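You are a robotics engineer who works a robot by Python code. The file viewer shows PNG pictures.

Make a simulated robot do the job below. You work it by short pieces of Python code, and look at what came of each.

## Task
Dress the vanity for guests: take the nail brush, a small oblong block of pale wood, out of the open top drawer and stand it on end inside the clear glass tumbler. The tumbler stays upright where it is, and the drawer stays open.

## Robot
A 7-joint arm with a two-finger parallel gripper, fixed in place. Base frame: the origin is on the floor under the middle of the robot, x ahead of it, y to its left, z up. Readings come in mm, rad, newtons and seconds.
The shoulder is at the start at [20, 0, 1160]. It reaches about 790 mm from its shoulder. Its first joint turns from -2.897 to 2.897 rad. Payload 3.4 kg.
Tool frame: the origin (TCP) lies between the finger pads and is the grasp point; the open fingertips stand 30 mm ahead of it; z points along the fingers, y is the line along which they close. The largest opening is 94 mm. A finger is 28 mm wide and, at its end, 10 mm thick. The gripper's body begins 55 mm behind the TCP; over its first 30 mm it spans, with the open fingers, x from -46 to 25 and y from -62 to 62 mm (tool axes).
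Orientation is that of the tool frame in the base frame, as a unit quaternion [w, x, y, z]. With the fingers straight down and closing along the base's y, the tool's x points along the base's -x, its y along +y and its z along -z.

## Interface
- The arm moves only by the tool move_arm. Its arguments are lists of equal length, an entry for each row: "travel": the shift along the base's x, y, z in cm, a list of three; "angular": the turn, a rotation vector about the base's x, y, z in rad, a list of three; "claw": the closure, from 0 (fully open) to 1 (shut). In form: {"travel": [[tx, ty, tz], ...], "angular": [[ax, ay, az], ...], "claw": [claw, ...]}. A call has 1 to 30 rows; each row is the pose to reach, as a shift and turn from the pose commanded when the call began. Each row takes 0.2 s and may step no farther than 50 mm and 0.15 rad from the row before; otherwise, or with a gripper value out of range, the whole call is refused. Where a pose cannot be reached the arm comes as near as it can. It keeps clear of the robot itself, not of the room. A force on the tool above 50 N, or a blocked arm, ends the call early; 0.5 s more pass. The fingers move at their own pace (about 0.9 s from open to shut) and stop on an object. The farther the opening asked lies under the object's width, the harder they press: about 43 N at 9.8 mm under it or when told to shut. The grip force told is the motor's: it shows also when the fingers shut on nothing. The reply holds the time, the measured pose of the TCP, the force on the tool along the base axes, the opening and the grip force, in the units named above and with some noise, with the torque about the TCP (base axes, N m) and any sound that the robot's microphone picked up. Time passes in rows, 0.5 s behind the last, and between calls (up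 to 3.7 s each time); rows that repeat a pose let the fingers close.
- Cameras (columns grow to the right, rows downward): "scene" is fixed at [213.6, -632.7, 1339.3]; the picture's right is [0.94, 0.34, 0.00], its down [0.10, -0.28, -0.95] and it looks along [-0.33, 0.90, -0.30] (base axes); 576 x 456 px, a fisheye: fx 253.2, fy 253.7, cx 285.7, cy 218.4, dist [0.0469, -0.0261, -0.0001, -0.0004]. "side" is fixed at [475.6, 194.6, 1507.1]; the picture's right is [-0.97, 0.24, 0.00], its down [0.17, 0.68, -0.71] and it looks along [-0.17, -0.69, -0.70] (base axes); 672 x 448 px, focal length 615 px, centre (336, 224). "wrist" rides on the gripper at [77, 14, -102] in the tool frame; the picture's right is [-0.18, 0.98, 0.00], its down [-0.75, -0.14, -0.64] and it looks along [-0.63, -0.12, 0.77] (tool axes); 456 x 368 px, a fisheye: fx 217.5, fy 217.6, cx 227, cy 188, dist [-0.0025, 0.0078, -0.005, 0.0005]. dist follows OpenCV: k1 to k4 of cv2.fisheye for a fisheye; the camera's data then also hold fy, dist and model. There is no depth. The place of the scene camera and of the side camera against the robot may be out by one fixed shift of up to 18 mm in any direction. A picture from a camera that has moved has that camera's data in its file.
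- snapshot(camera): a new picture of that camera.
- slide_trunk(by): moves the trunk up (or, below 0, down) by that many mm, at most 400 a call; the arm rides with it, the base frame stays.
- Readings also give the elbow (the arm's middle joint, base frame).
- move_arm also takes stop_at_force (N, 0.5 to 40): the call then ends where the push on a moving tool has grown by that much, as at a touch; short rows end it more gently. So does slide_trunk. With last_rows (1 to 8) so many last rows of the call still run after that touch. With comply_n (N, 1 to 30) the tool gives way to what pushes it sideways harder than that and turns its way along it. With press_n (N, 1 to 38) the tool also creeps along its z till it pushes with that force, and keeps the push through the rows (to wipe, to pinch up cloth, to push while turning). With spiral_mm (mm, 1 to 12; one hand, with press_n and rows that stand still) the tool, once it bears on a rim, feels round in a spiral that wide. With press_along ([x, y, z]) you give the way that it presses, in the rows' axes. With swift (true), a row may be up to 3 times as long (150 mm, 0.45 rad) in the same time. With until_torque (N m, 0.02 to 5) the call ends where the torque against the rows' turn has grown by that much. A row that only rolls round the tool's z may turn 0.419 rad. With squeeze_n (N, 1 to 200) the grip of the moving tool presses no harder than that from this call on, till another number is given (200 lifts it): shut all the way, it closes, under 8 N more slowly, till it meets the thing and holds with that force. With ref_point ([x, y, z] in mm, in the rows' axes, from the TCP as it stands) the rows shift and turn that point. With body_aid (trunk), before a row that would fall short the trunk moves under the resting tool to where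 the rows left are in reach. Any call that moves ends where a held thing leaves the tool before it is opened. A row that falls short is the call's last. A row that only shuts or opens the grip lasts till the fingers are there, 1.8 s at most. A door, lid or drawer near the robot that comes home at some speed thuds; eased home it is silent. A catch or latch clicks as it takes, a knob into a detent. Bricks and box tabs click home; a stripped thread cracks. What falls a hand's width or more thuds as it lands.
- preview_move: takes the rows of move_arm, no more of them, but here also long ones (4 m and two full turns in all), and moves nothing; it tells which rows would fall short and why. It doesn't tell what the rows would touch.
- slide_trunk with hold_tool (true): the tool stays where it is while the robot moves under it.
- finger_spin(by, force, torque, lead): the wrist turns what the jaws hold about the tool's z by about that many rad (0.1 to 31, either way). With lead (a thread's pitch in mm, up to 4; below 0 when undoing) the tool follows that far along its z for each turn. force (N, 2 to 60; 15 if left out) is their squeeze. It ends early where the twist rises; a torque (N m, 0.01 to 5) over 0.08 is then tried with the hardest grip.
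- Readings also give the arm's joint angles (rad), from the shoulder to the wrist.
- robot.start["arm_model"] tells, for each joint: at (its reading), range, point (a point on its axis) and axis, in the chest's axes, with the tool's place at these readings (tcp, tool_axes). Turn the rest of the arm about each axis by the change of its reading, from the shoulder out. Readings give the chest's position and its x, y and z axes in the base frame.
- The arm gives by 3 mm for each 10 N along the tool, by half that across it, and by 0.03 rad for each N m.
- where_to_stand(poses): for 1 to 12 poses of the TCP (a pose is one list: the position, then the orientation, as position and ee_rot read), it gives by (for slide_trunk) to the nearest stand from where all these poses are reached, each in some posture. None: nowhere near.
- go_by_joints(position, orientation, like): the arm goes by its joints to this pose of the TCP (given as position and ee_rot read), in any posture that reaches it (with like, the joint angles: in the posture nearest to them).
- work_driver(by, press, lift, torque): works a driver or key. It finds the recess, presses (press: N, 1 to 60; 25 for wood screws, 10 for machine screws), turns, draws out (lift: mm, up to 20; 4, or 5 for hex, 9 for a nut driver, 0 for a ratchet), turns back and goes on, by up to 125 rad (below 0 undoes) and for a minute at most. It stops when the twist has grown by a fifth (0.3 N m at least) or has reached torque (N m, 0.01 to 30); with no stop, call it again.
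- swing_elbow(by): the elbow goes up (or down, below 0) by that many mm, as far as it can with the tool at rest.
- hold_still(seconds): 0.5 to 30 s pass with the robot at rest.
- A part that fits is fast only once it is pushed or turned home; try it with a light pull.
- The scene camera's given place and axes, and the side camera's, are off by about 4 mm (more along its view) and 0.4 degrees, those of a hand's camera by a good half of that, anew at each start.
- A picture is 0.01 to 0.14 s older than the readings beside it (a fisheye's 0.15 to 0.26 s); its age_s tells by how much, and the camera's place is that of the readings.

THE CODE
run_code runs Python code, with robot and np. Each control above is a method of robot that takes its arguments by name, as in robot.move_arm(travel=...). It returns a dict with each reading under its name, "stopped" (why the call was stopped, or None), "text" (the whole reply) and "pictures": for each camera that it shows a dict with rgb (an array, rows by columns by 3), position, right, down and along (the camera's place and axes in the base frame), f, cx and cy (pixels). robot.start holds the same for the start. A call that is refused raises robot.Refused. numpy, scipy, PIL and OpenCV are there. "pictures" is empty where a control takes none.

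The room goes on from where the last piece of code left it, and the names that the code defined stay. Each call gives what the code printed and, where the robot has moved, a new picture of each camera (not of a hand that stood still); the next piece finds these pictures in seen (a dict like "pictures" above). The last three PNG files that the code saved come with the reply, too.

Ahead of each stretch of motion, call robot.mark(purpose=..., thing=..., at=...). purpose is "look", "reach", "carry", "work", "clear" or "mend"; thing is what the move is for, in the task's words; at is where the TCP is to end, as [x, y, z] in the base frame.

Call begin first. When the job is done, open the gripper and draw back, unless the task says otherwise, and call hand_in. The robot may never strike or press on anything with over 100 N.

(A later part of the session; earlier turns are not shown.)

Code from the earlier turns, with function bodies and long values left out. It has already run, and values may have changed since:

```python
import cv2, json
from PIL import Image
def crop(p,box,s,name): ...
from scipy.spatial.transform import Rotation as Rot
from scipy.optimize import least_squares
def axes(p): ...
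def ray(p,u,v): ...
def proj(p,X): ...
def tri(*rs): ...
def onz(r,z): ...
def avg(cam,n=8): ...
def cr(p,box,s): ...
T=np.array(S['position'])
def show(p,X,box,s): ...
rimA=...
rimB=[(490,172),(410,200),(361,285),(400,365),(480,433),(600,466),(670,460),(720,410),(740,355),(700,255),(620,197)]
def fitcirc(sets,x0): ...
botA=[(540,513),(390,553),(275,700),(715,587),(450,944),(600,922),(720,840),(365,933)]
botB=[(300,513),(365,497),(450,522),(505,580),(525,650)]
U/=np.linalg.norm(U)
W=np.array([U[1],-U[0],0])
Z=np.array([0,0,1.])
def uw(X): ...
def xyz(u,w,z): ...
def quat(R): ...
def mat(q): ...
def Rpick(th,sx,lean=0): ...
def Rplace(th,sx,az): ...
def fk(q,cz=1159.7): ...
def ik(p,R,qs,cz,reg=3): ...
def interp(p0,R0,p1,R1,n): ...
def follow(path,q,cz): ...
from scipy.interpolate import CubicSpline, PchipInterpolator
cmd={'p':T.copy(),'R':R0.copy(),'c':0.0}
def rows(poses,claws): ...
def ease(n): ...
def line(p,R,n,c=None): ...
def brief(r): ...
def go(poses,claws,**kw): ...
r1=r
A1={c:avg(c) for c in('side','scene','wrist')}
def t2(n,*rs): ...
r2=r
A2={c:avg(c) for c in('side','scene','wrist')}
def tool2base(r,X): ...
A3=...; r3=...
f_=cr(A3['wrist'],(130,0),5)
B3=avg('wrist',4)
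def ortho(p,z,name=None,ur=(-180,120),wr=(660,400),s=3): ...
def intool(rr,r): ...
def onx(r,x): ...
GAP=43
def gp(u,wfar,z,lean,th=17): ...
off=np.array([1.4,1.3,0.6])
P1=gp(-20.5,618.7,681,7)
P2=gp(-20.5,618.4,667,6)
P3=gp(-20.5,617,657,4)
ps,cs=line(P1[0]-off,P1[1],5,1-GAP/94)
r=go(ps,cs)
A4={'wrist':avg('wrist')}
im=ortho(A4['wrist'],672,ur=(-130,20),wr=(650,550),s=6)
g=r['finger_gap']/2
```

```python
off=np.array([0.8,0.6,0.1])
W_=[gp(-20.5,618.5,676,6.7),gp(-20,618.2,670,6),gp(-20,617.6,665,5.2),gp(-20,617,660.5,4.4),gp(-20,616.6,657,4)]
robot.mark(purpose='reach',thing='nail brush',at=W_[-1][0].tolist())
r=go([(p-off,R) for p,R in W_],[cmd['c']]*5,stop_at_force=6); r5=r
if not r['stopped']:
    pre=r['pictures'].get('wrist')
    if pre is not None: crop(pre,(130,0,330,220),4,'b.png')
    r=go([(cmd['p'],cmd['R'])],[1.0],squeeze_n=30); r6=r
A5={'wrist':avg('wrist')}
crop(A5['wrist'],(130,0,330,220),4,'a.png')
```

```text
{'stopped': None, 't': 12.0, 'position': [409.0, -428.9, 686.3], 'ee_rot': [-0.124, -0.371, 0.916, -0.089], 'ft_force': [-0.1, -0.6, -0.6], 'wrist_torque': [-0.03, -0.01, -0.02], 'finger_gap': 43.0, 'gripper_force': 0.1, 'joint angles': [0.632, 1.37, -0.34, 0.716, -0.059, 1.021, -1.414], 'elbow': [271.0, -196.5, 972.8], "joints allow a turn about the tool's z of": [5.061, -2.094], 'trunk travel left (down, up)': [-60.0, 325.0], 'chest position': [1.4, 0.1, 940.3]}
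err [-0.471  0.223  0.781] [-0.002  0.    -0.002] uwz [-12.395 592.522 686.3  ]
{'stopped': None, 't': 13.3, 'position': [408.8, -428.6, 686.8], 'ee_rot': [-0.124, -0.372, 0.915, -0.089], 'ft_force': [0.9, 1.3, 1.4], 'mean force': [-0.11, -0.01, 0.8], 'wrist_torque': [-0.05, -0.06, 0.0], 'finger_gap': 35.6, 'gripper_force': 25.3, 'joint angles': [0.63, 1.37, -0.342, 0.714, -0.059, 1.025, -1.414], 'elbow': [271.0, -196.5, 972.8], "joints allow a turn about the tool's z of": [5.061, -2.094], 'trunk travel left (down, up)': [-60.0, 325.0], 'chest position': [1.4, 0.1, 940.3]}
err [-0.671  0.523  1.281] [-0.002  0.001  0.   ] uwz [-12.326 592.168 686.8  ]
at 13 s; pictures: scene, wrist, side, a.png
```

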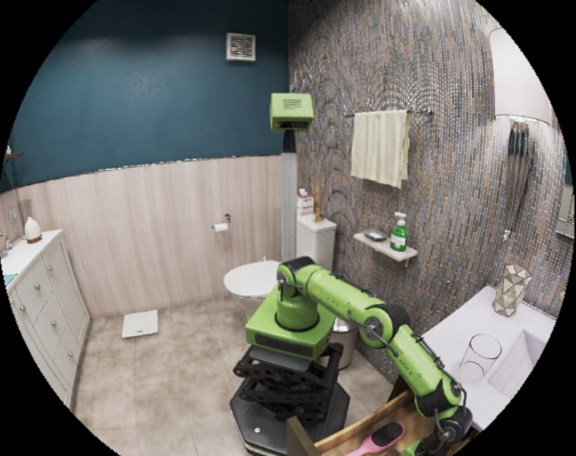

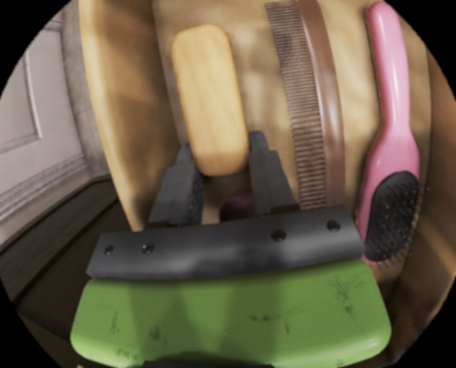

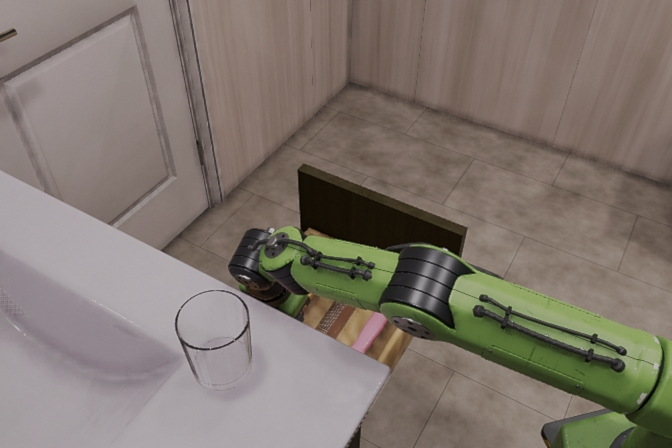

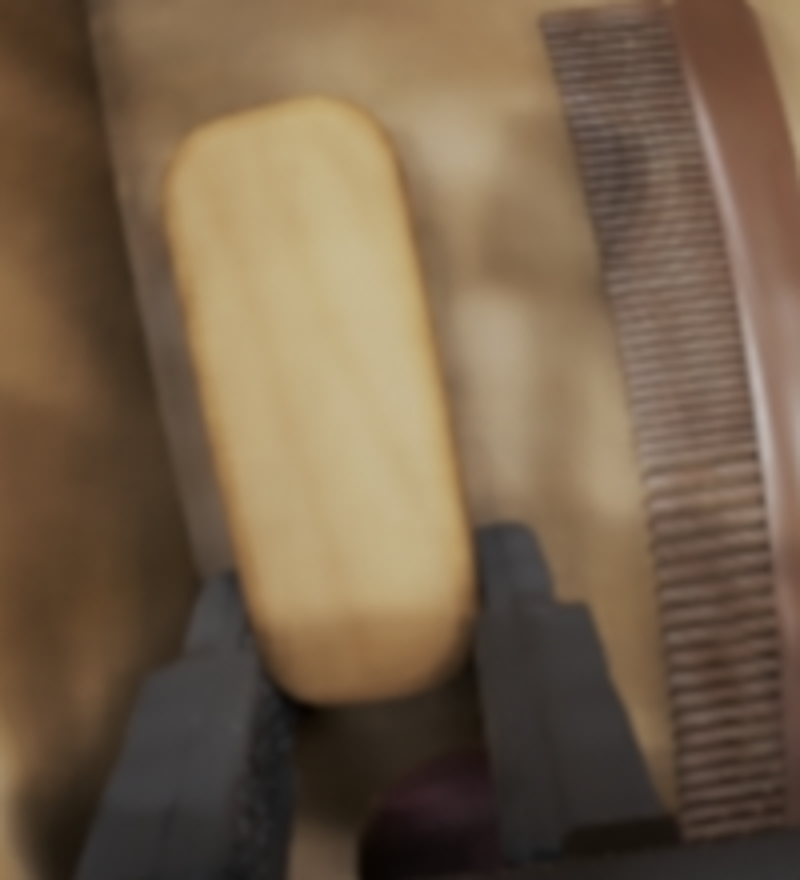

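```python
from scipy.spatial.transform import RotationSpline
g_=cr(A5['wrist'],(130,0),4)
outl=[(168,205),(205,420),(245,600),(399,165),(438,380),(474,580),(270,105),(365,702)]
print([uw(onz(g_(*p),670))[:2].round(1).tolist() for p in outl])
Rg6=mat(r6['ee_rot']);p6=np.array(r6['position'])
box=np.array([xyz(u,w,z) for u in(-105,-7.5) for w in(576,612) for z in(644,673)])
boxT=(box-p6)@Rg6
AZ=18
Rp=Rplace(17,-1,AZ)
Gc=np.array([510.5,-225,0])
botT=boxT[:4].mean(0)
pabove=Gc+992*Z-Rp@botT; print(botT,pabove,uw(pabove))
def Rmid(th,lean,yaw): return Rot.from_rotvec(Z*np.radians(yaw)).as_matrix()@Rpick(th,-1,lean)
keys=[(cmd['p'],cmd['R']),(xyz(-14,580,760),Rmid(16,4,0)),(xyz(-10,565,880),Rmid(3,4,-3)),(xyz(40,548,1005),Rmid(-28,3,-12)),(xyz(120,530,1082),Rmid(-58,1,-22)),(pabove,Rp)]
def spline(keys,n):
    ps=np.array([k[0] for k in keys]); Rs=Rot.from_matrix([k[1] for k in keys])
    dl=np.hypot(np.linalg.norm(np.diff(ps,axis=0),axis=1),200*(Rs[1:]*Rs[:-1].inv()).magnitude())
    t=np.r_[0,np.cumsum(dl)]/dl.sum(); s=ease(n)
    return list(zip(PchipInterpolator(t,ps)(s),RotationSpline(t,Rs)(np.clip(s,0,t[-1])).as_matrix()))
path=spline(keys,28)
q=np.array(r6['joint angles']);pp_,RR_=cmd['p'],cmd['R']
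for p,R in path:
    q,e=ik(p,R,q,940); pts=fk(q,940)[2]; bb=p+boxT@R.T
    print(uw(p).round(),round(np.linalg.norm(p-pp_)),round(Rot.from_matrix(R@RR_.T).magnitude(),3),'end',uw(bb[:4].mean(0)).round(),'cam',uw(p+R@[85,14,-115]).round(),'j6',uw(pts[5]).round(),round(e,1)); pp_,RR_=p,R
print(q,robot.preview_move(**rows(path,[1]*28))['text'])
```

```text
[[-95.8, 614.5], [-59.4, 615.4], [-29.1, 615.3], [-92.9, 578.0], [-58.3, 578.3], [-26.6, 577.9], [-107.9, 595.5], [-8.8, 598.9]]
[80.232  0.208 54.366] [ 483.428 -234.015 1084.621] [ 177.796  506.808 1084.621]
[-12. 593. 687.] 2 0.0 end [-105.  594.  659.] cam [-60. 569. 821.] j6 [ 48. 579. 883.] 0.0
[-13. 592. 693.] 6 0.001 end [-105.  593.  665.] cam [-60. 568. 827.] j6 [ 47. 578. 889.] 0.0
[-13. 590. 703.] 10 0.001 end [-105.  592.  674.] cam [-61. 566. 836.] j6 [ 46. 576. 899.] 0.0
[-13. 587. 716.] 13 0.001 end [-106.  589.  687.] cam [-62. 564. 849.] j6 [ 46. 574. 912.] 0.0
[-14. 584. 733.] 17 0.002 end [-106.  586.  704.] cam [-62. 561. 866.] j6 [ 45. 571. 929.] 0.0
[-14. 581. 752.] 20 0.007 end [-106.  583.  723.] cam [-63. 558. 885.] j6 [ 43. 567. 949.] 0.0
[-14. 578. 775.] 23 0.017 end [-106.  580.  743.] cam [-65. 555. 907.] j6 [ 40. 564. 972.] 0.0
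[-14. 575. 800.] 25 0.031 end [-104.  576.  766.] cam [-69. 551. 930.] j6 [ 34. 561. 999.] 0.0
[-13. 571. 827.] 27 0.048 end [-102.  572.  789.] cam [-75. 547. 954.] j6 [  25.  558. 1028.] 0.0
[-12. 568. 855.] 28 0.065 end [-99. 568. 811.] cam [-82. 543. 978.] j6 [  14.  555. 1058.] 0.0
[-10. 565. 882.] 28 0.08 end [-92. 564. 832.] cam [ -88.  538. 1000.] j6 [   0.  551. 1086.] 0.0
[ -4. 561. 909.] 27 0.093 end [-82. 559. 851.] cam [ -93.  533. 1018.] j6 [ -13.  547. 1113.] 0.0
[  4. 558. 935.] 28 0.104 end [-67. 555. 869.] cam [ -94.  527. 1035.] j6 [ -24.  542. 1137.] 0.0
[ 15. 555. 960.] 27 0.112 end [-49. 551. 887.] cam [ -93.  520. 1049.] j6 [ -35.  535. 1158.] 0.0
[ 27. 552. 983.] 27 0.117 end [-28. 547. 904.] cam [ -89.  513. 1059.] j6 [ -44.  528. 1174.] 0.0
[  40.  548. 1004.] 25 0.119 end [ -6. 543. 919.] cam [ -83.  505. 1066.] j6 [ -52.  519. 1185.] 0.0
[  53.  545. 1025.] 25 0.117 end [ 18. 540. 935.] cam [ -74.  496. 1071.] j6 [ -57.  509. 1194.] 0.0
[  68.  542. 1045.] 26 0.113 end [ 43. 538. 952.] cam [ -61.  489. 1077.] j6 [ -58.  499. 1201.] 0.0
[  84.  539. 1063.] 24 0.107 end [ 68. 536. 967.] cam [ -46.  481. 1080.] j6 [ -55.  489. 1204.] 0.0
[ 100.  535. 1075.] 20 0.099 end [ 93. 535. 978.] cam [ -29.  473. 1079.] j6 [ -50.  478. 1202.] 0.0
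[ 115.  531. 1081.] 17 0.089 end [116. 533. 984.] cam [ -12.  466. 1073.] j6 [ -43.  467. 1194.] 0.0
[ 130.  527. 1083.] 15 0.078 end [137. 531. 986.] cam [   4.  459. 1064.] j6 [ -35.  456. 1183.] 0.0
[ 143.  522. 1084.] 14 0.067 end [156. 528. 988.] cam [  20.  452. 1056.] j6 [ -25.  445. 1172.] 0.0
[ 155.  517. 1084.] 13 0.055 end [172. 526. 989.] cam [  35.  445. 1050.] j6 [ -16.  436. 1163.] 0.0
[ 165.  513. 1084.] 11 0.044 end [186. 523. 990.] cam [  47.  440. 1044.] j6 [  -8.  428. 1155.] 0.0
[ 172.  509. 1085.] 8 0.032 end [195. 521. 991.] cam [  56.  437. 1040.] j6 [  -2.  423. 1149.] 0.0
[ 176.  507. 1085.] 5 0.019 end [201. 520. 992.] cam [  62.  434. 1038.] j6 [   2.  419. 1146.] 0.0
[ 178.  507. 1085.] 2 0.006 end [203. 520. 992.] cam [  64.  433. 1037.] j6 [   3.  418. 1145.] 0.0
[ 1.608  0.822  1.365  1.608 -0.212  0.42  -0.881] every row is in reach
at 13 s; pictures: scene, wrist, side
```

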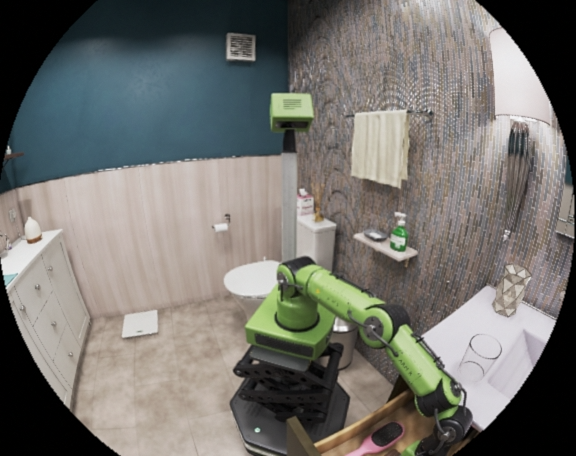

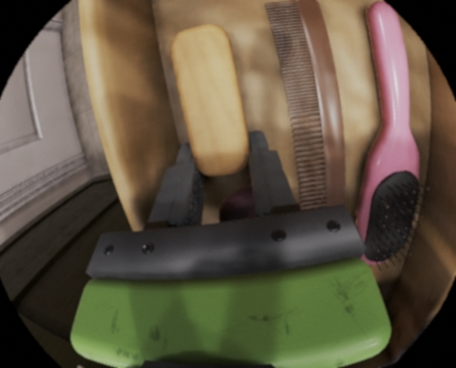

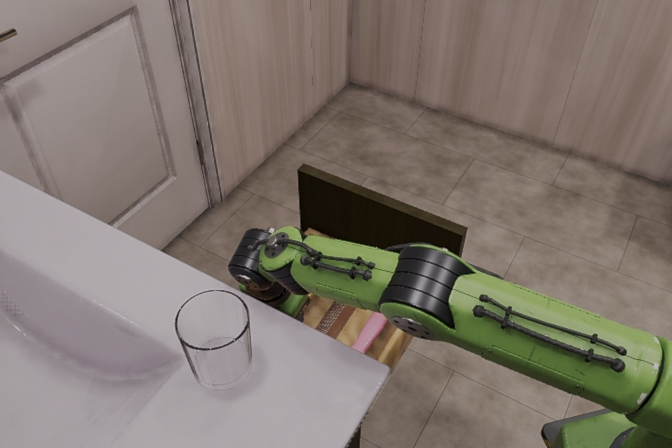

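```python
robot.mark(purpose='carry',thing='nail brush',at=pabove.tolist())
ps,cs=line(*keys[1],6,1.0)
r=go(ps,cs)
w6=avg('wrist',2)
def mask(p):
    im=np.asarray(p['rgb'],float); return im
crop(w6,(130,0,330,220),4,'a.png')
ok=(not r['stopped']) and abs(r['finger_gap']-35.6)<1.5
print(ok)
if ok:
    path=spline([(cmd['p'],cmd['R'])]+keys[2:],25)
    r=go(path,[1.0]*25); r7=r
    A7={c:avg(c) for c in('side','scene','wrist')}
    crop(A7['side'],(130,170,330,400),5,'b.png')
    crop(A7['scene'],(420,250,560,400),7,'c.png')
```

```text
{'stopped': None, 't': 14.9, 'position': [399.8, -417.8, 759.9], 'ee_rot': [-0.119, -0.373, 0.916, -0.084], 'ft_force': [0.6, 0.1, -0.4], 'wrist_torque': [0.01, -0.02, 0.03], 'finger_gap': 35.6, 'gripper_force': 25.5, 'joint angles': [0.606, 1.159, -0.367, 0.901, -0.098, 1.049, -1.435], 'elbow': [268.0, -181.9, 1039.8], "joints allow a turn about the tool's z of": [5.411, -2.269], 'trunk travel left (down, up)': [-60.0, 325.0], 'chest position': [1.4, 0.1, 940.3]}
err [ 0.767  3.352 -0.1  ] [-0.001  0.008 -0.   ] uwz [-11.092 578.164 759.9  ]
True
{'stopped': None, 't': 20.3, 'position': [484.0, -233.3, 1085.7], 'ee_rot': [0.587, -0.127, 0.794, 0.094], 'ft_force': [-0.5, -0.8, -0.1], 'wrist_torque': [0.0, 0.02, 0.0], 'finger_gap': 35.1, 'gripper_force': 25.3, 'joint angles': [1.616, 0.831, 1.405, 1.606, -0.176, 0.428, -0.89], 'elbow': [41.9, -242.2, 1153.7], "joints allow a turn about the tool's z of": [4.538, -2.443], 'trunk travel left (down, up)': [-60.0, 325.0], 'chest position': [1.9, -1.0, 939.8]}
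err [0.572 0.715 1.079] [-0.     0.001  0.003] uwz [ 178.706  506.704 1085.7  ]
at 20 s; pictures: scene, wrist, side, a.png, b.png, c.png
```

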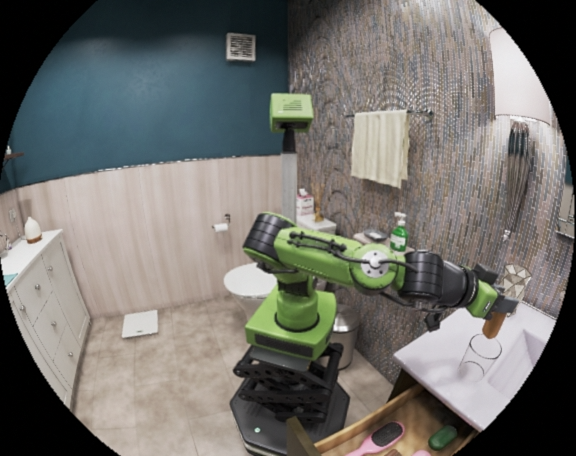

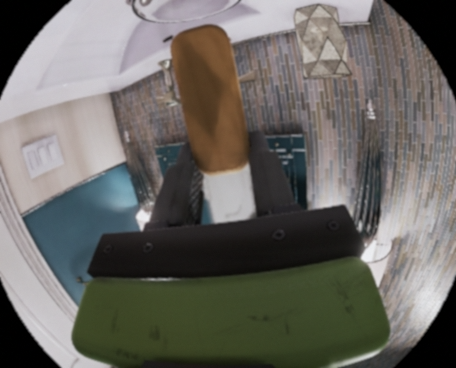

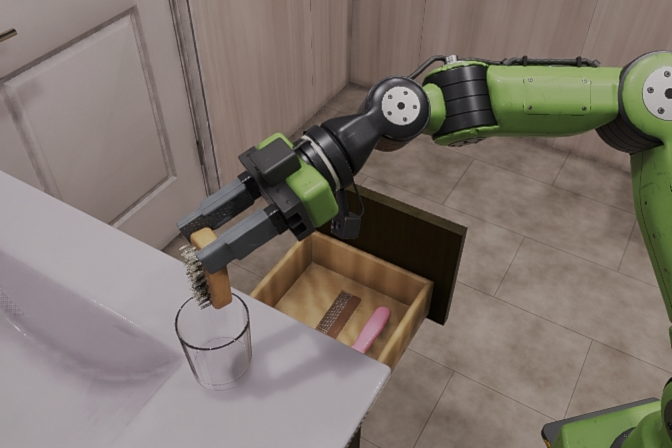

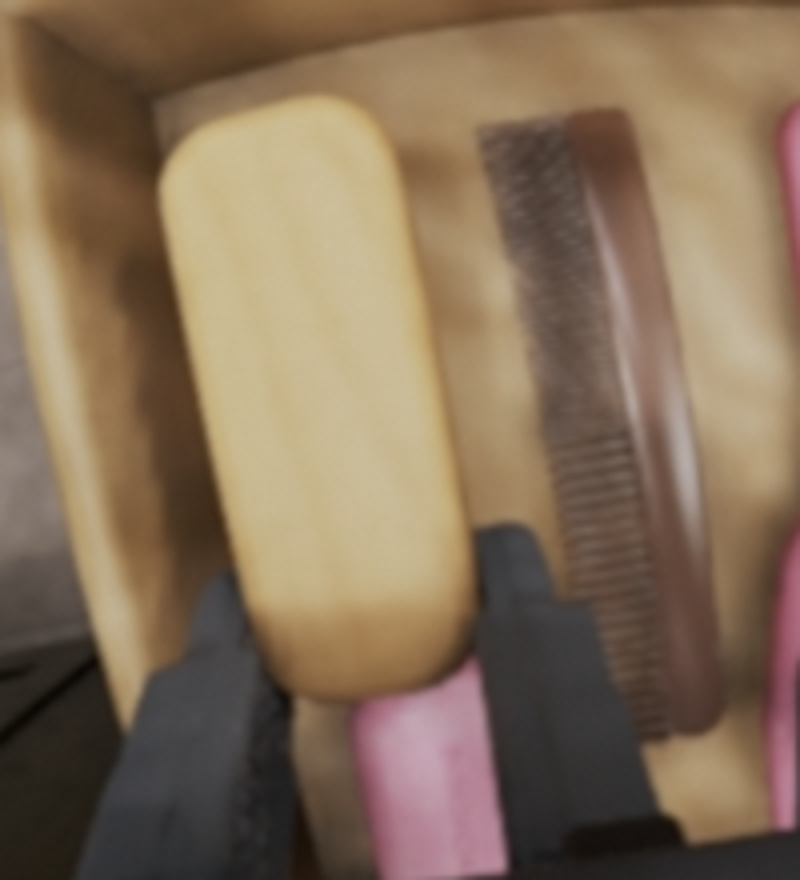

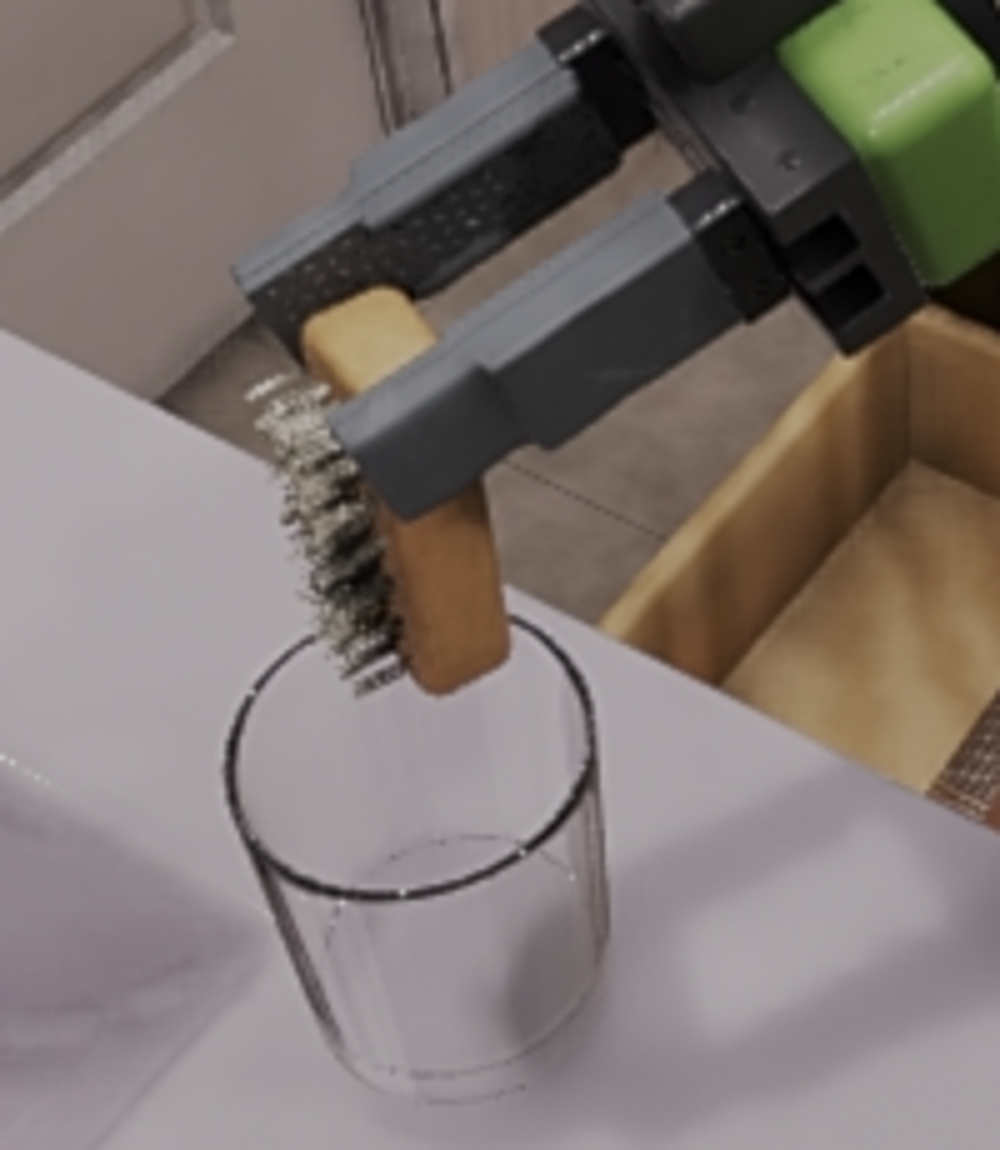

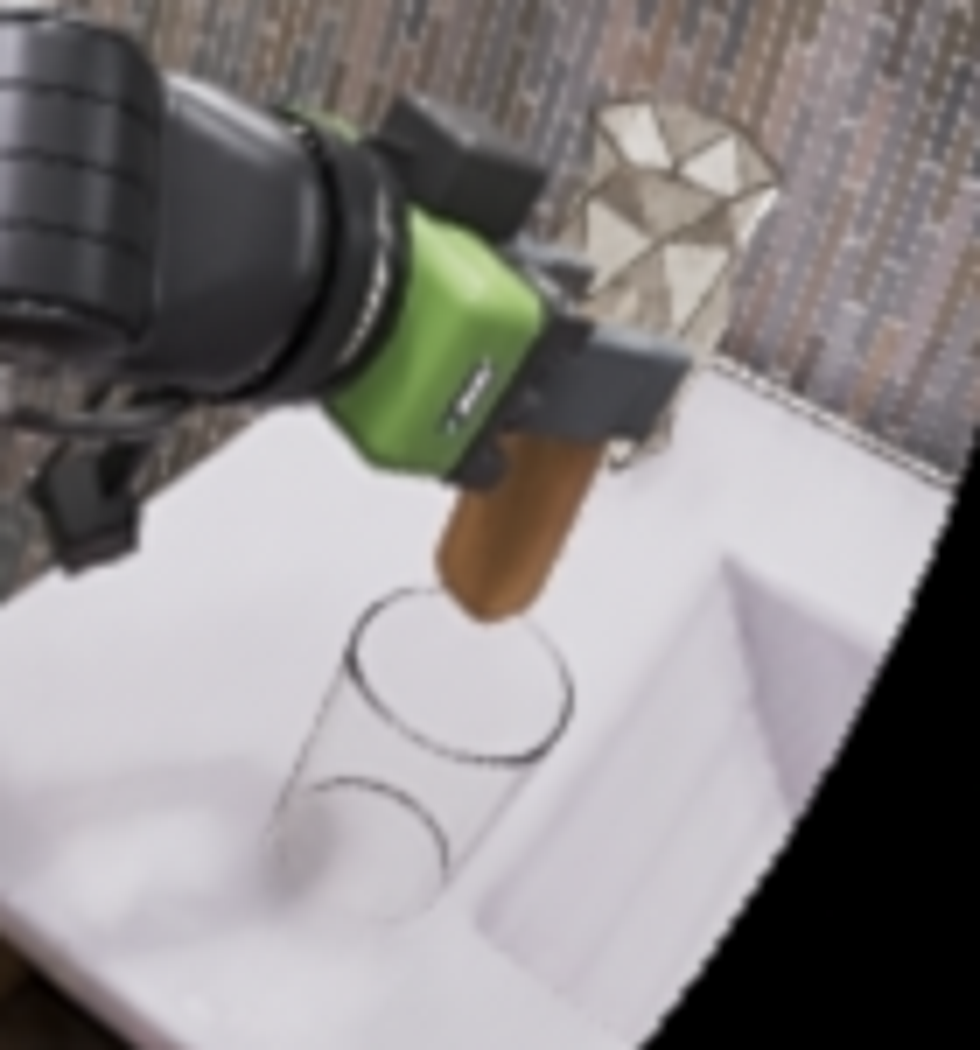

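```python
g=r7['finger_gap']/2
s7=cr(A7['side'],(130,170),5); c7=cr(A7['scene'],(420,250),7)
Xs=tool2base(r7,[[-12,g,30],[-12,g+10,30],[12,g+10,30],[-12,-g-10,30],[-12,-g,30],[14,g+14.5,0],[-14,g+14.5,0]])
os_=np.array([(326,415),(345,450),(405,520),(230,268),(245,297),(550,450),(492,372)])
ds=(os_-show(A7['side'],Xs,(130,170),5))/5; print(ds)
Xc=tool2base(r7,[[-12,-g-10,30],[12,-g-10,30]]); dc=(np.array([(693,360),(643,443)])-show(A7['scene'],Xc,(420,250),7))/7; print(dc)
dS=ds[:5].mean(0); dC=dc.mean(0)
side=dict(A7['side']); side['cx']+=dS[0]; side['cy']+=dS[1]
scene=dict(A7['scene']); scene['cx']+=dC[0]; scene['cy']+=dC[1]
sa2=cr(side,(165,280),9); sb2=cr(scene,(440,320),12)
rim,e=fitcirc([sa2(*p) for p in rimA]+[sb2(*p) for p in rimB],[508,-222,970,38]); print('rim',rim,e)
bot,e=fitcirc([sa2(*p) for p in botA]+[sb2(*p) for p in botB],[508,-222,888,32]); print('bottom',bot,e)
def circ(x,n=60): t=np.linspace(0,2*np.pi,n); return np.c_[x[0]+x[3]*np.cos(t),x[1]+x[3]*np.sin(t),np.full(n,x[2])]
def overlay(p,box,s,sets,name):
    im=np.array(Image.fromarray(np.asarray(p['rgb']).astype(np.uint8)).crop(box).resize(((box[2]-box[0])*s,(box[3]-box[1])*s),Image.BICUBIC))
    for X,col in sets:
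        for u,v in show(p,X,box[:2],s): cv2.circle(im,(int(u),int(v)),2,col,-1)
    Image.fromarray(im).save(name)
def rrect(L,Wd,rad):
    o=[]
    for cs_,cy_,a0 in((L-rad,Wd/2-rad,0),(rad,Wd/2-rad,90),(rad,-Wd/2+rad,180),(L-rad,-Wd/2+rad,270)):
        for a_ in np.radians(np.linspace(a0,a0+90,6)): o.append((cs_+rad*np.cos(a_),cy_+rad*np.sin(a_)))
    for s_ in np.linspace(rad,L-rad,10): o+= [(s_,Wd/2),(s_,-Wd/2)]
    return np.array(o)
def brushT(th,st,tt,L,t,y0=0):
    th=np.radians(th); es=np.array([np.cos(th),0,np.sin(th)]); et=np.array([-np.sin(th),0,np.cos(th)])
    o=np.array([0,y0,30])-st*es-tt*et; pts=rrect(L,36.5,11)
    return o+pts[:,:1]*es+pts[:,1:]*np.array([0,1,0])+t*et
B=[(tool2base(r7,brushT(17,13,13,97,t)),col) for t,col in((0,(255,0,0)),(17,(0,255,0)))]
sets=B+[(circ(rim),(0,0,255)),(circ(bot),(0,200,255))]
overlay(side,(150,210,280,400),6,sets,'a.png');overlay(scene,(440,280,540,390),9,sets,'b.png');overlay(A7['wrist'],(100,0,290,190),6,sets,'c.png')
```

```text
[[ 0.015 -2.855]
 [-0.533 -2.745]
 [ 0.671 -2.024]
 [-0.669 -2.917]
 [-1.627 -3.388]
 [ 0.178 -1.75 ]
 [ 0.007 -1.31 ]]
[[ 1.382 -7.201]
 [ 1.03  -6.006]]
rim [ 510.109 -228.92   958.496   39.504] 1.0503423947488726
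bottom [ 510.748 -229.665  874.445   33.306] 1.2874894119934865
at 20 s; pictures: a.png, b.png, c.png
```

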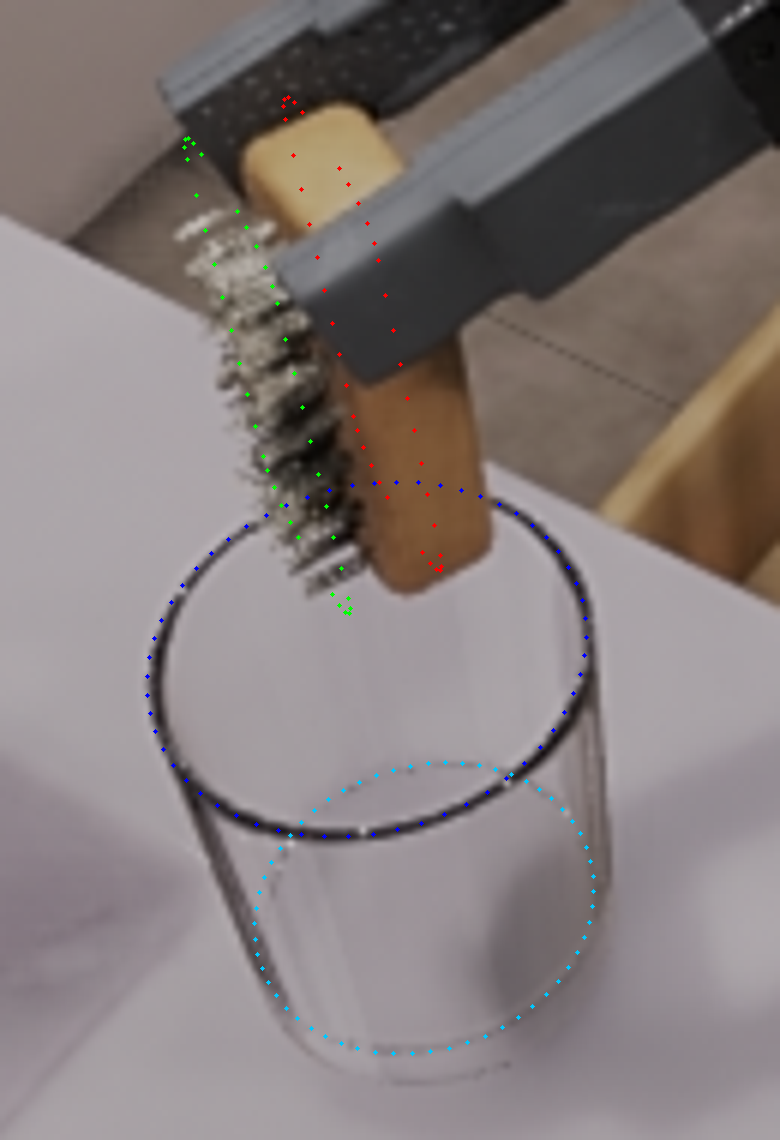

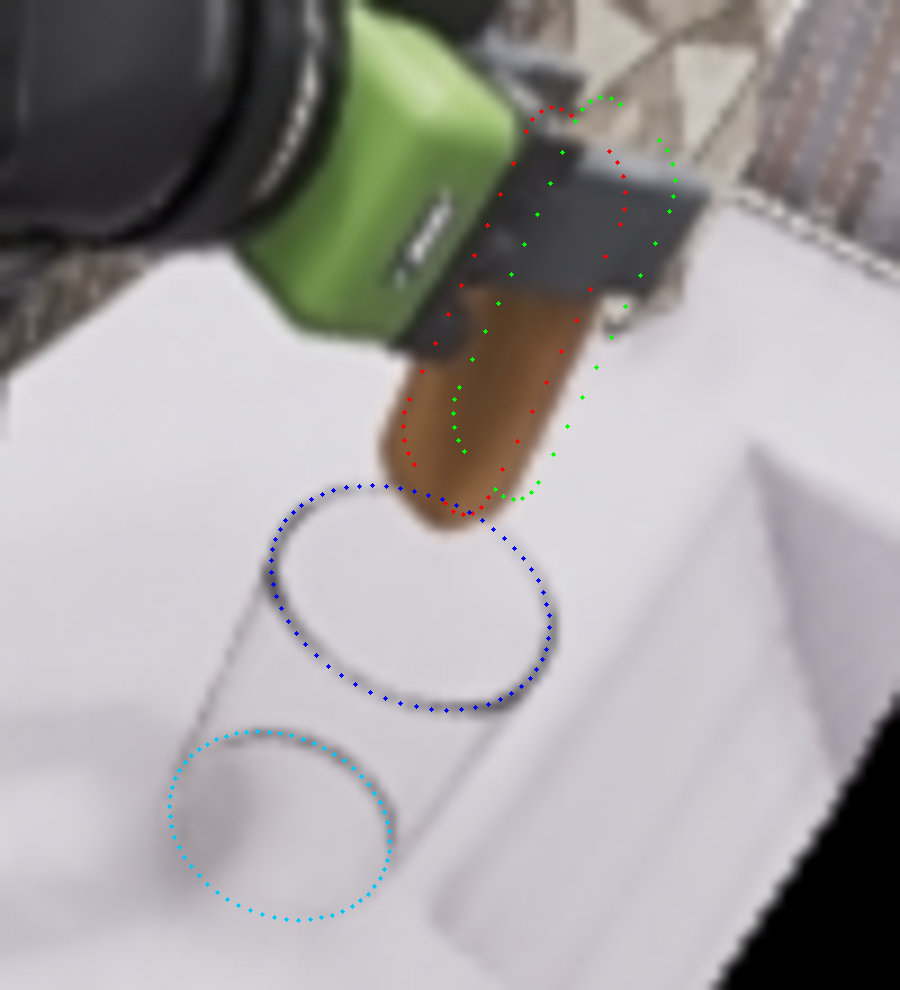

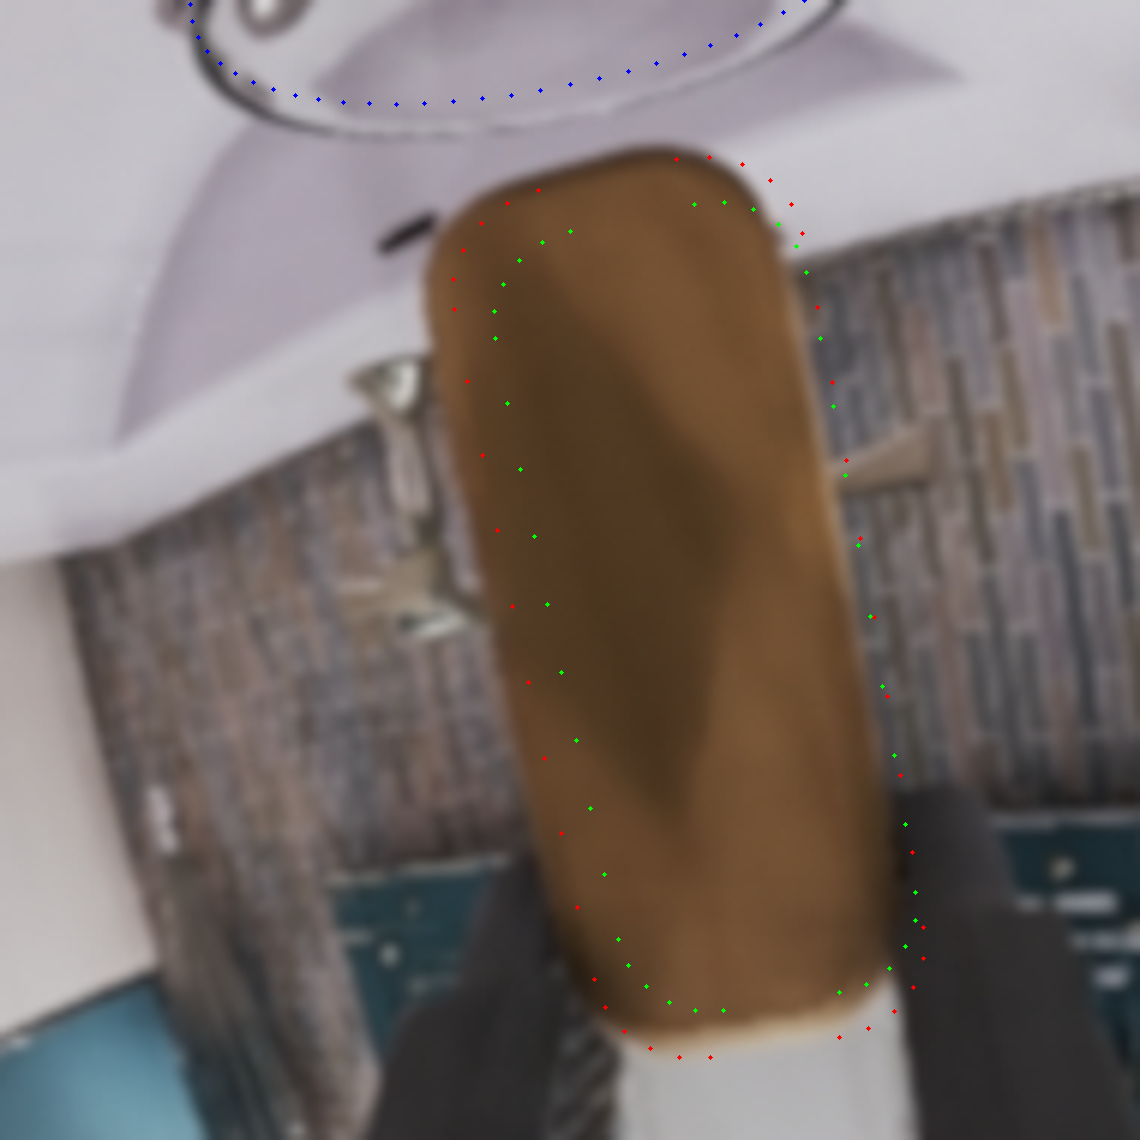

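```python
def px(box,s,pts): return np.array(box)+np.array(pts,float)/s-0.5
def adj(p,dt,dr,Rt=None):
    q_=dict(p)
    if Rt is not None: dt=Rt@dt; dr=Rt@dr
    Rm=Rot.from_rotvec(dr).as_matrix(); q_['position']=p['position']+dt
    for k in('right','down','along'): q_[k]=Rm@p[k]
    return q_
rimW=[(198,20),(212,70),(260,112),(330,131),(420,135),(550,125),(700,88),(780,52),(835,10)]
R7=mat(r7['ee_rot'])
obsS=[(Xs,px((130,170),5,os_)),(np.array([T+[12,-47,-30],T+[-12,-47,-30],T+[12,57,-30],T+[-12,57,-30]]),px((440,0),7,[(250,545),(383,527),(500,865),(638,843)])),
      (tool2base(r2,[[-12,27,30],[-12,37,30]]),px((220,120),5,[(488,803),(510,820)]))]
obsC=[(Xc,px((420,250),7,[(693,360),(643,443)])),(np.array([T+[-12,-57,-30],T+[12,-57,-30]]),px((190,200),5,[(303,862),(400,882)]))]
obsW=(tool2base(r3,[[12,23.9,30],[12,33.9,30],[14,38.3,0],[12,-23.9,30],[12,-33.9,30],[14,-38.3,0]]),px((130,0),5,[(640,655),(712,652),(797,754),(281,713),(222,733),(150,845)]))
def cams(x): return adj(A7['side'],x[0:3]+x[3:6],x[6:9]/100),adj(A7['scene'],x[0:3]+x[9:12],x[12:15]/100),adj(A7['wrist'],x[15:18],x[18:21]/100,R7)
def cd(p,pts,c_):
    pr=proj(p,circ(c_,720)); return [np.min(np.linalg.norm(pr-q_,axis=1)) for q_ in pts]
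def sd(p,pts,c_):
    pr=proj(p,circ(c_,240)).astype(np.float32); return [cv2.pointPolygonTest(pr.reshape(-1,1,2),(float(q_[0]),float(q_[1])),True) for q_ in pts]
def F(x):
    s_,c_,w_=cams(x); o=[x[0:3]/10,x[3:6]/3,x[6:9]/0.5,x[9:12]/3,x[12:15]/0.5,x[15:18]/1.5,x[18:21]/0.3]
    for X,uv in obsS:o.append((proj(s_,X)-uv).ravel()/0.8)
    for X,uv in obsC:o.append((proj(c_,X)-uv).ravel()/0.7)
    o.append((proj(adj(A3['wrist'],x[15:18],x[18:21]/100,mat(r3['ee_rot'])),obsW[0])-obsW[1]).ravel()/1.5)
    rim_=x[21:25]; bot_=[x[21],x[22],x[25],x[26]]
    o+=[np.array(sd(s_,px((165,280),9,rimA),rim_))/.5,np.array(sd(c_,px((440,320),12,rimB),rim_))/.5,np.array(sd(w_,px((100,0),6,rimW),rim_))/.7,np.array(sd(s_,px((165,280),9,botA),bot_))/.7,np.array(sd(c_,px((440,320),12,botB),bot_))/1.5]
    return np.concatenate(o)
x0=np.r_[np.zeros(21),510,-227,964,39,882,33]
def jac(f,h=0.05): return lambda x:np.array([(f(x+h*e)-f(x-h*e))/(2*h) for e in np.eye(len(x))]).T
sol=least_squares(F,x0,jac=jac(F)); x=sol.x; print(x,np.sqrt(np.diag(np.linalg.inv(sol.jac.T@sol.jac)))[21:],sol.cost)
camx=x.copy(); sideA,sceneA,wristA=cams(x); rim=x[21:25]; bot=np.array([x[21],x[22],x[25],x[26]])
def brushT(v,t):
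    th,st,tt,L,Wd,yaw=v[:6]
    th=np.radians(th); es=np.array([np.cos(th),np.radians(yaw),np.sin(th)]); et=np.array([-np.sin(th),0,np.cos(th)]); ey=np.cross(et,es)
    o=np.array([0,0,30])-st*es-tt*et; pts=rrect(L,Wd,11)
    return o+pts[:,:1]*es+pts[:,1:]*ey+t*et
def hd(p,pts,v):
    pr=proj(p,tool2base(r7,np.r_[brushT(v,0),brushT(v,v[6])])).astype(np.float32); h=cv2.convexHull(pr)
    return [cv2.pointPolygonTest(h,(float(a_),float(b_)),True) for a_,b_ in pts]
bw=px((100,0),6,[(425,280),(455,450),(490,640),(530,840),(660,1052),(820,1022),(893,820),(855,600),(810,370),(783,250),(660,145),(520,180)])
bs=px((150,210),6,[(462,345),(478,440),(491,520),(460,572),(420,592),(372,562),(246,160),(290,118),(335,102),(385,140)])
bc=px((440,280),9,[(410,365),(381,440),(405,500),(445,531),(510,495),(550,410),(590,315)])
def FB(v): return np.r_[hd(wristA,bw,v),hd(sideA,bs,v),hd(sceneA,bc,v)]
sb_=least_squares(FB,[17,12,21,91,35,0,15],jac=jac(FB)); vb=sb_.x; print(vb,sb_.fun.round(1))
B=[(tool2base(r7,brushT(vb,t)),col) for t,col in((0,(255,0,0)),(vb[6],(0,255,0)),(28,(255,255,0)))]
sets=B+[(circ(rim),(0,0,255)),(circ(bot),(0,200,255))]
overlay(sideA,(150,210,280,400),6,sets,'a.png');overlay(wristA,(100,0,290,190),5,sets,'c.png')
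```

```text
[   1.961   -3.377   -7.699    1.187   -0.572    0.824   -0.016    0.426   -0.221   -1.011    0.268   -1.517    0.011    0.506   -0.18     0.457
    1.185   -2.2     -0.149    0.247    0.199  508.421 -227.879  962.947   39.002  881.472   32.625] [0.387 0.461 0.572 0.165 1.009 0.327] 41.746328126118456
[17.118  8.865 23.085 92.212 35.663 -0.049 17.27 ] [ 0.2  0.4 -0.2 -0.9 -0.5  1.  -0.1  0.   0.3  0.8 -0.   0.5 -0.5 -0.3 -0.1 -0.7 -0.9 -0.1 -0.6 -0.7 -0.4  0.3  0.5  0.4  0.4  0.2  0.7  0.8  1.2]
at 20 s; pictures: a.png, c.png
```

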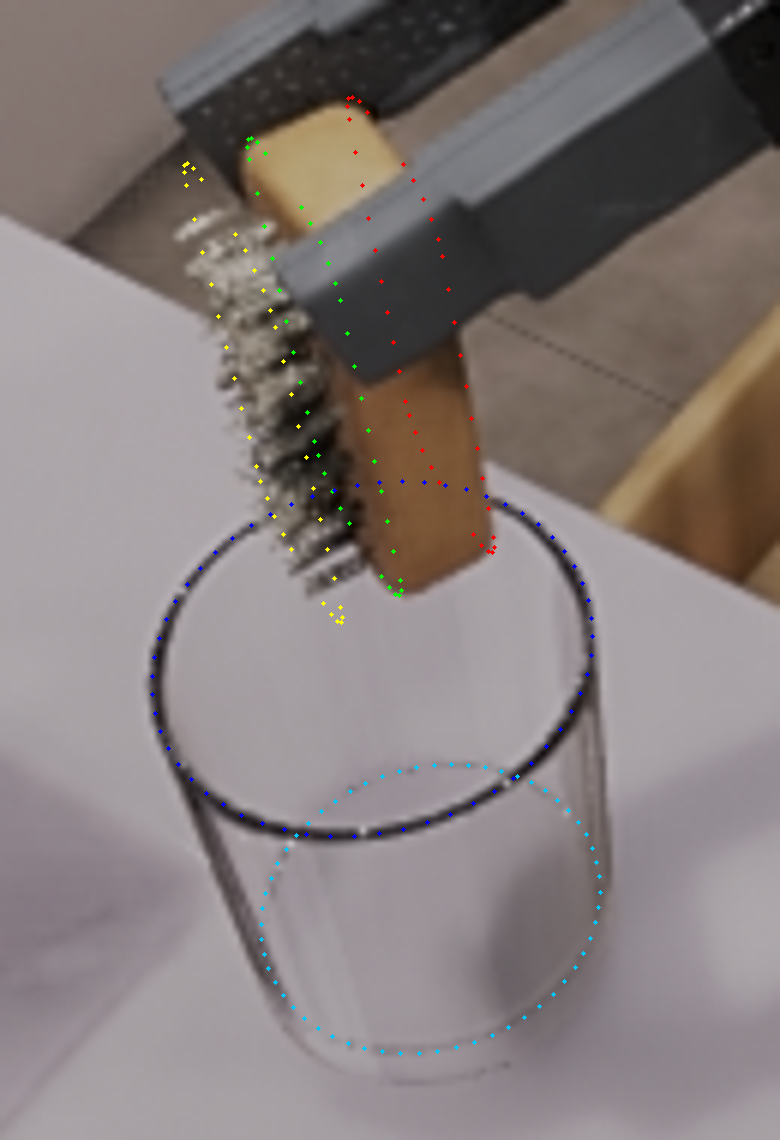

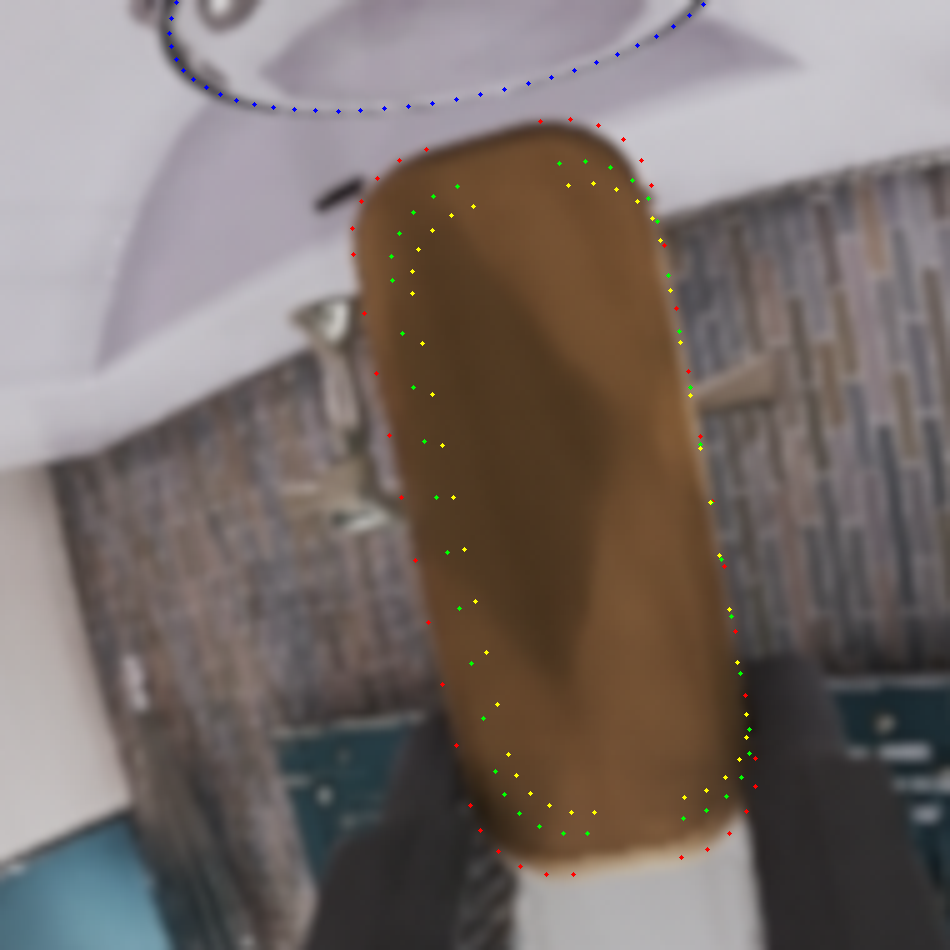

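```python
h=np.array([np.cos(np.radians(AZ)),np.sin(np.radians(AZ)),0]); Gc=np.array([rim[0],rim[1],0])
def fingers(gap):
    g=gap/2;o=[]
    for z in np.arange(-55,30.1,1):
        k=max(0,z)/30; hw=14-2*k; th=14.5-4.5*k
        for y in np.linspace(0,th,6):
            for s_ in(1,-1): o.append([hw,s_*(g+y),z])
        for xx in np.linspace(-hw,hw,8): o+= [[xx,g+th,z],[xx,-g-th,z]]
    return np.array(o)
def gdist(X):
    r_=np.hypot(X[:,0]-rim[0],X[:,1]-rim[1]); P_=np.c_[r_,X[:,2]]
    a_=np.array([bot[3]+1.2,bot[2]]);b_=np.array([rim[3],rim[2]]); t=np.clip((P_-a_)@(b_-a_)/((b_-a_)@(b_-a_)),0,1)
    return (np.linalg.norm(P_-a_-t[:,None]*(b_-a_),axis=1)-1.2).min()
wood=np.r_[brushT(vb,0),brushT(vb,17)]
vbr=vb.copy(); vbr[1]-=4; vbr[3]-=8; vbr[4]=31
full=np.r_[wood,brushT(vbr,28.5)]
th=np.radians(vb[0]); es=np.array([np.cos(th),0,np.sin(th)]); et=np.array([-np.sin(th),0,np.cos(th)])
foot=np.array([0,0,30])+(vb[3]-vb[1])*es-vb[2]*et
def placepose(phi,tc,drop):
    R=Rplace(vb[0]+phi,-1,AZ); p=Gc-tc*h-R@foot; p[2]=bot[2]+drop-(wood@R.T)[:,2].min(); return p,R
Fo=fingers(41);Fc=fingers(35.3)
for phi in(0,3,5,7,9,12):
    for tc in(3,6,9,12):
        o=[]
        for drop in(0,2,4,6):
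            p,R=placepose(phi,tc,drop); o.append((round(gdist(p+Fc@R.T),1),round(gdist(p+Fo@R.T),1)))
        p,R=placepose(phi,tc,0)
        print(phi,tc,'brush',round(gdist(p+full@R.T),1),[(float(a_),float(b_)) for a_,b_ in o],'camz',round((p+R@[100,14,-105])[2]))
```

```text
0 3 brush 3.7 [(-0.9, -1.0), (0.7, -0.6), (2.5, 1.0), (4.1, 2.6)] camz 909
0 6 brush 6.2 [(-1.0, -1.1), (-0.0, -1.0), (1.7, 0.3), (3.4, 2.1)] camz 909
0 9 brush 8.6 [(-1.0, -1.0), (-0.8, -1.0), (0.9, -0.2), (2.6, 1.6)] camz 909
0 12 brush 10.9 [(-1.2, -1.2), (-1.0, -1.0), (0.1, -0.7), (2.0, 1.1)] camz 909
3 3 brush 3.0 [(1.3, -0.9), (1.9, -0.3), (2.1, -0.0), (2.8, 0.5)] camz 917
3 6 brush 5.6 [(0.9, -0.7), (2.5, 0.8), (3.9, 1.6), (4.5, 2.1)] camz 917
3 9 brush 8.0 [(-0.0, -1.1), (1.6, 0.0), (3.2, 1.6), (4.7, 3.3)] camz 917
3 12 brush 10.3 [(-0.8, -1.0), (0.7, -0.7), (2.3, 1.1), (4.0, 2.8)] camz 917
5 3 brush 1.8 [(-0.6, -1.1), (0.2, -1.1), (0.3, -1.2), (1.1, -1.1)] camz 922
5 6 brush 4.4 [(1.4, -0.8), (1.8, -0.1), (2.3, 0.0), (2.9, 0.7)] camz 922
5 9 brush 7.1 [(1.6, -0.1), (3.1, 1.3), (4.1, 1.7), (4.5, 2.3)] camz 922
5 12 brush 9.6 [(0.7, -0.9), (2.2, 0.5), (3.7, 2.2), (5.3, 3.7)] camz 922
7 3 brush -0.6 [(-1.2, -1.2), (-1.1, -1.2), (-0.9, -1.2), (-0.6, -1.2)] camz 927
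7 6 brush 2.1 [(-0.5, -1.2), (0.0, -1.1), (0.5, -1.0), (1.3, -0.8)] camz 927
7 9 brush 4.8 [(1.5, -0.7), (1.8, -0.1), (2.5, 0.2), (2.9, 0.9)] camz 927
7 12 brush 7.4 [(2.2, 0.4), (3.6, 1.3), (4.2, 1.9), (4.6, 2.4)] camz 927
9 3 brush -1.1 [(-1.1, -1.2), (-1.2, -1.2), (-1.1, -1.1), (-1.1, -1.1)] camz 932
9 6 brush -0.3 [(-1.1, -1.2), (-1.0, -1.2), (-1.1, -1.1), (-0.3, -1.2)] camz 932
9 9 brush 2.5 [(-0.3, -1.2), (-0.1, -1.1), (0.8, -1.0), (1.2, -0.6)] camz 932
9 12 brush 5.1 [(1.3, -0.6), (1.8, -0.4), (2.6, 0.4), (2.9, 0.9)] camz 932
12 3 brush -1.2 [(-1.1, -1.2), (-1.2, -1.2), (-1.1, -1.1), (-1.1, -1.1)] camz 940
12 6 brush -1.0 [(-1.2, -1.1), (-1.1, -1.1), (-1.0, -1.2), (-1.1, -1.2)] camz 940
12 9 brush -1.2 [(-1.2, -1.0), (-1.1, -1.2), (-1.0, -1.2), (-0.8, -1.1)] camz 940
12 12 brush 1.6 [(-1.1, -1.1), (-0.9, -1.2), (0.1, -1.1), (0.3, -1.0)] camz 940
at 20 s; pictures: none, as the robot has not moved
```

```python
pf,Rf=placepose(3,9,4); print(pf,cmd['p'])
off=np.array([0.6,0.6,0.9])
pm=pf+16*Z-off
ps,cs=line(pm,Rf,10,1.0); p0=cmd['p'].copy(); s=ease(10)
ps=[(np.r_[(p0+(pm-p0)*(1-(1-k)**3))[:2],p[2]],R) for (p,R),k in zip(ps,s)]
print([round(gdist(p+off+full@R.T),1) for p,R in ps])
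robot.mark(purpose='carry',thing='nail brush',at=pf.tolist())
r=go(ps,cs); r8=r
A8={c:avg(c) for c in('side','scene','wrist')}
def check(A,r):
    x=camx; s_=adj(A['side'],x[0:3]+x[3:6],x[6:9]/100); c_=adj(A['scene'],x[0:3]+x[9:12],x[12:15]/100); w_=adj(A['wrist'],x[15:18],x[18:21]/100,mat(r['ee_rot']))
    sets=[(circ(rim,30),(0,0,255)),(circ(bot,30),(0,200,255))]
    overlay(s_,(150,240,300,400),6,sets,'a.png');overlay(c_,(440,310,530,395),9,sets,'b.png');overlay(w_,(90,0,360,240),4,sets,'c.png')
    return s_,c_,w_
cc=check(A8,r8)
```

```text
[ 499.144 -230.893  978.711] [ 483.428 -234.015 1084.621]
[np.float64(32.2), np.float64(28.3), np.float64(23.0), np.float64(16.0), np.float64(11.9), np.float64(10.6), np.float64(9.9), np.float64(9.5), np.float64(9.3), np.float64(9.3)]
{'stopped': None, 't': 22.7, 'position': [498.2, -230.6, 993.7], 'ee_rot': [0.567, -0.128, 0.809, 0.092], 'ft_force': [0.4, 0.5, -0.9], 'wrist_torque': [0.02, 0.02, -0.02], 'finger_gap': 35.1, 'gripper_force': 25.3, 'joint angles': [1.534, 0.944, 1.276, 1.723, -0.15, 0.274, -1.044], 'elbow': [62.3, -265.2, 1118.6], "joints allow a turn about the tool's z of": [4.538, -2.094], 'trunk travel left (down, up)': [-60.0, 325.0], 'chest position': [1.9, -1.0, 939.7]}
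err [-0.344  0.893 -0.111] [ 0.005 -0.002  0.002] uwz [190.679 514.802 993.7  ]
at 23 s; pictures: scene, wrist, side, a.png, b.png, c.png
```

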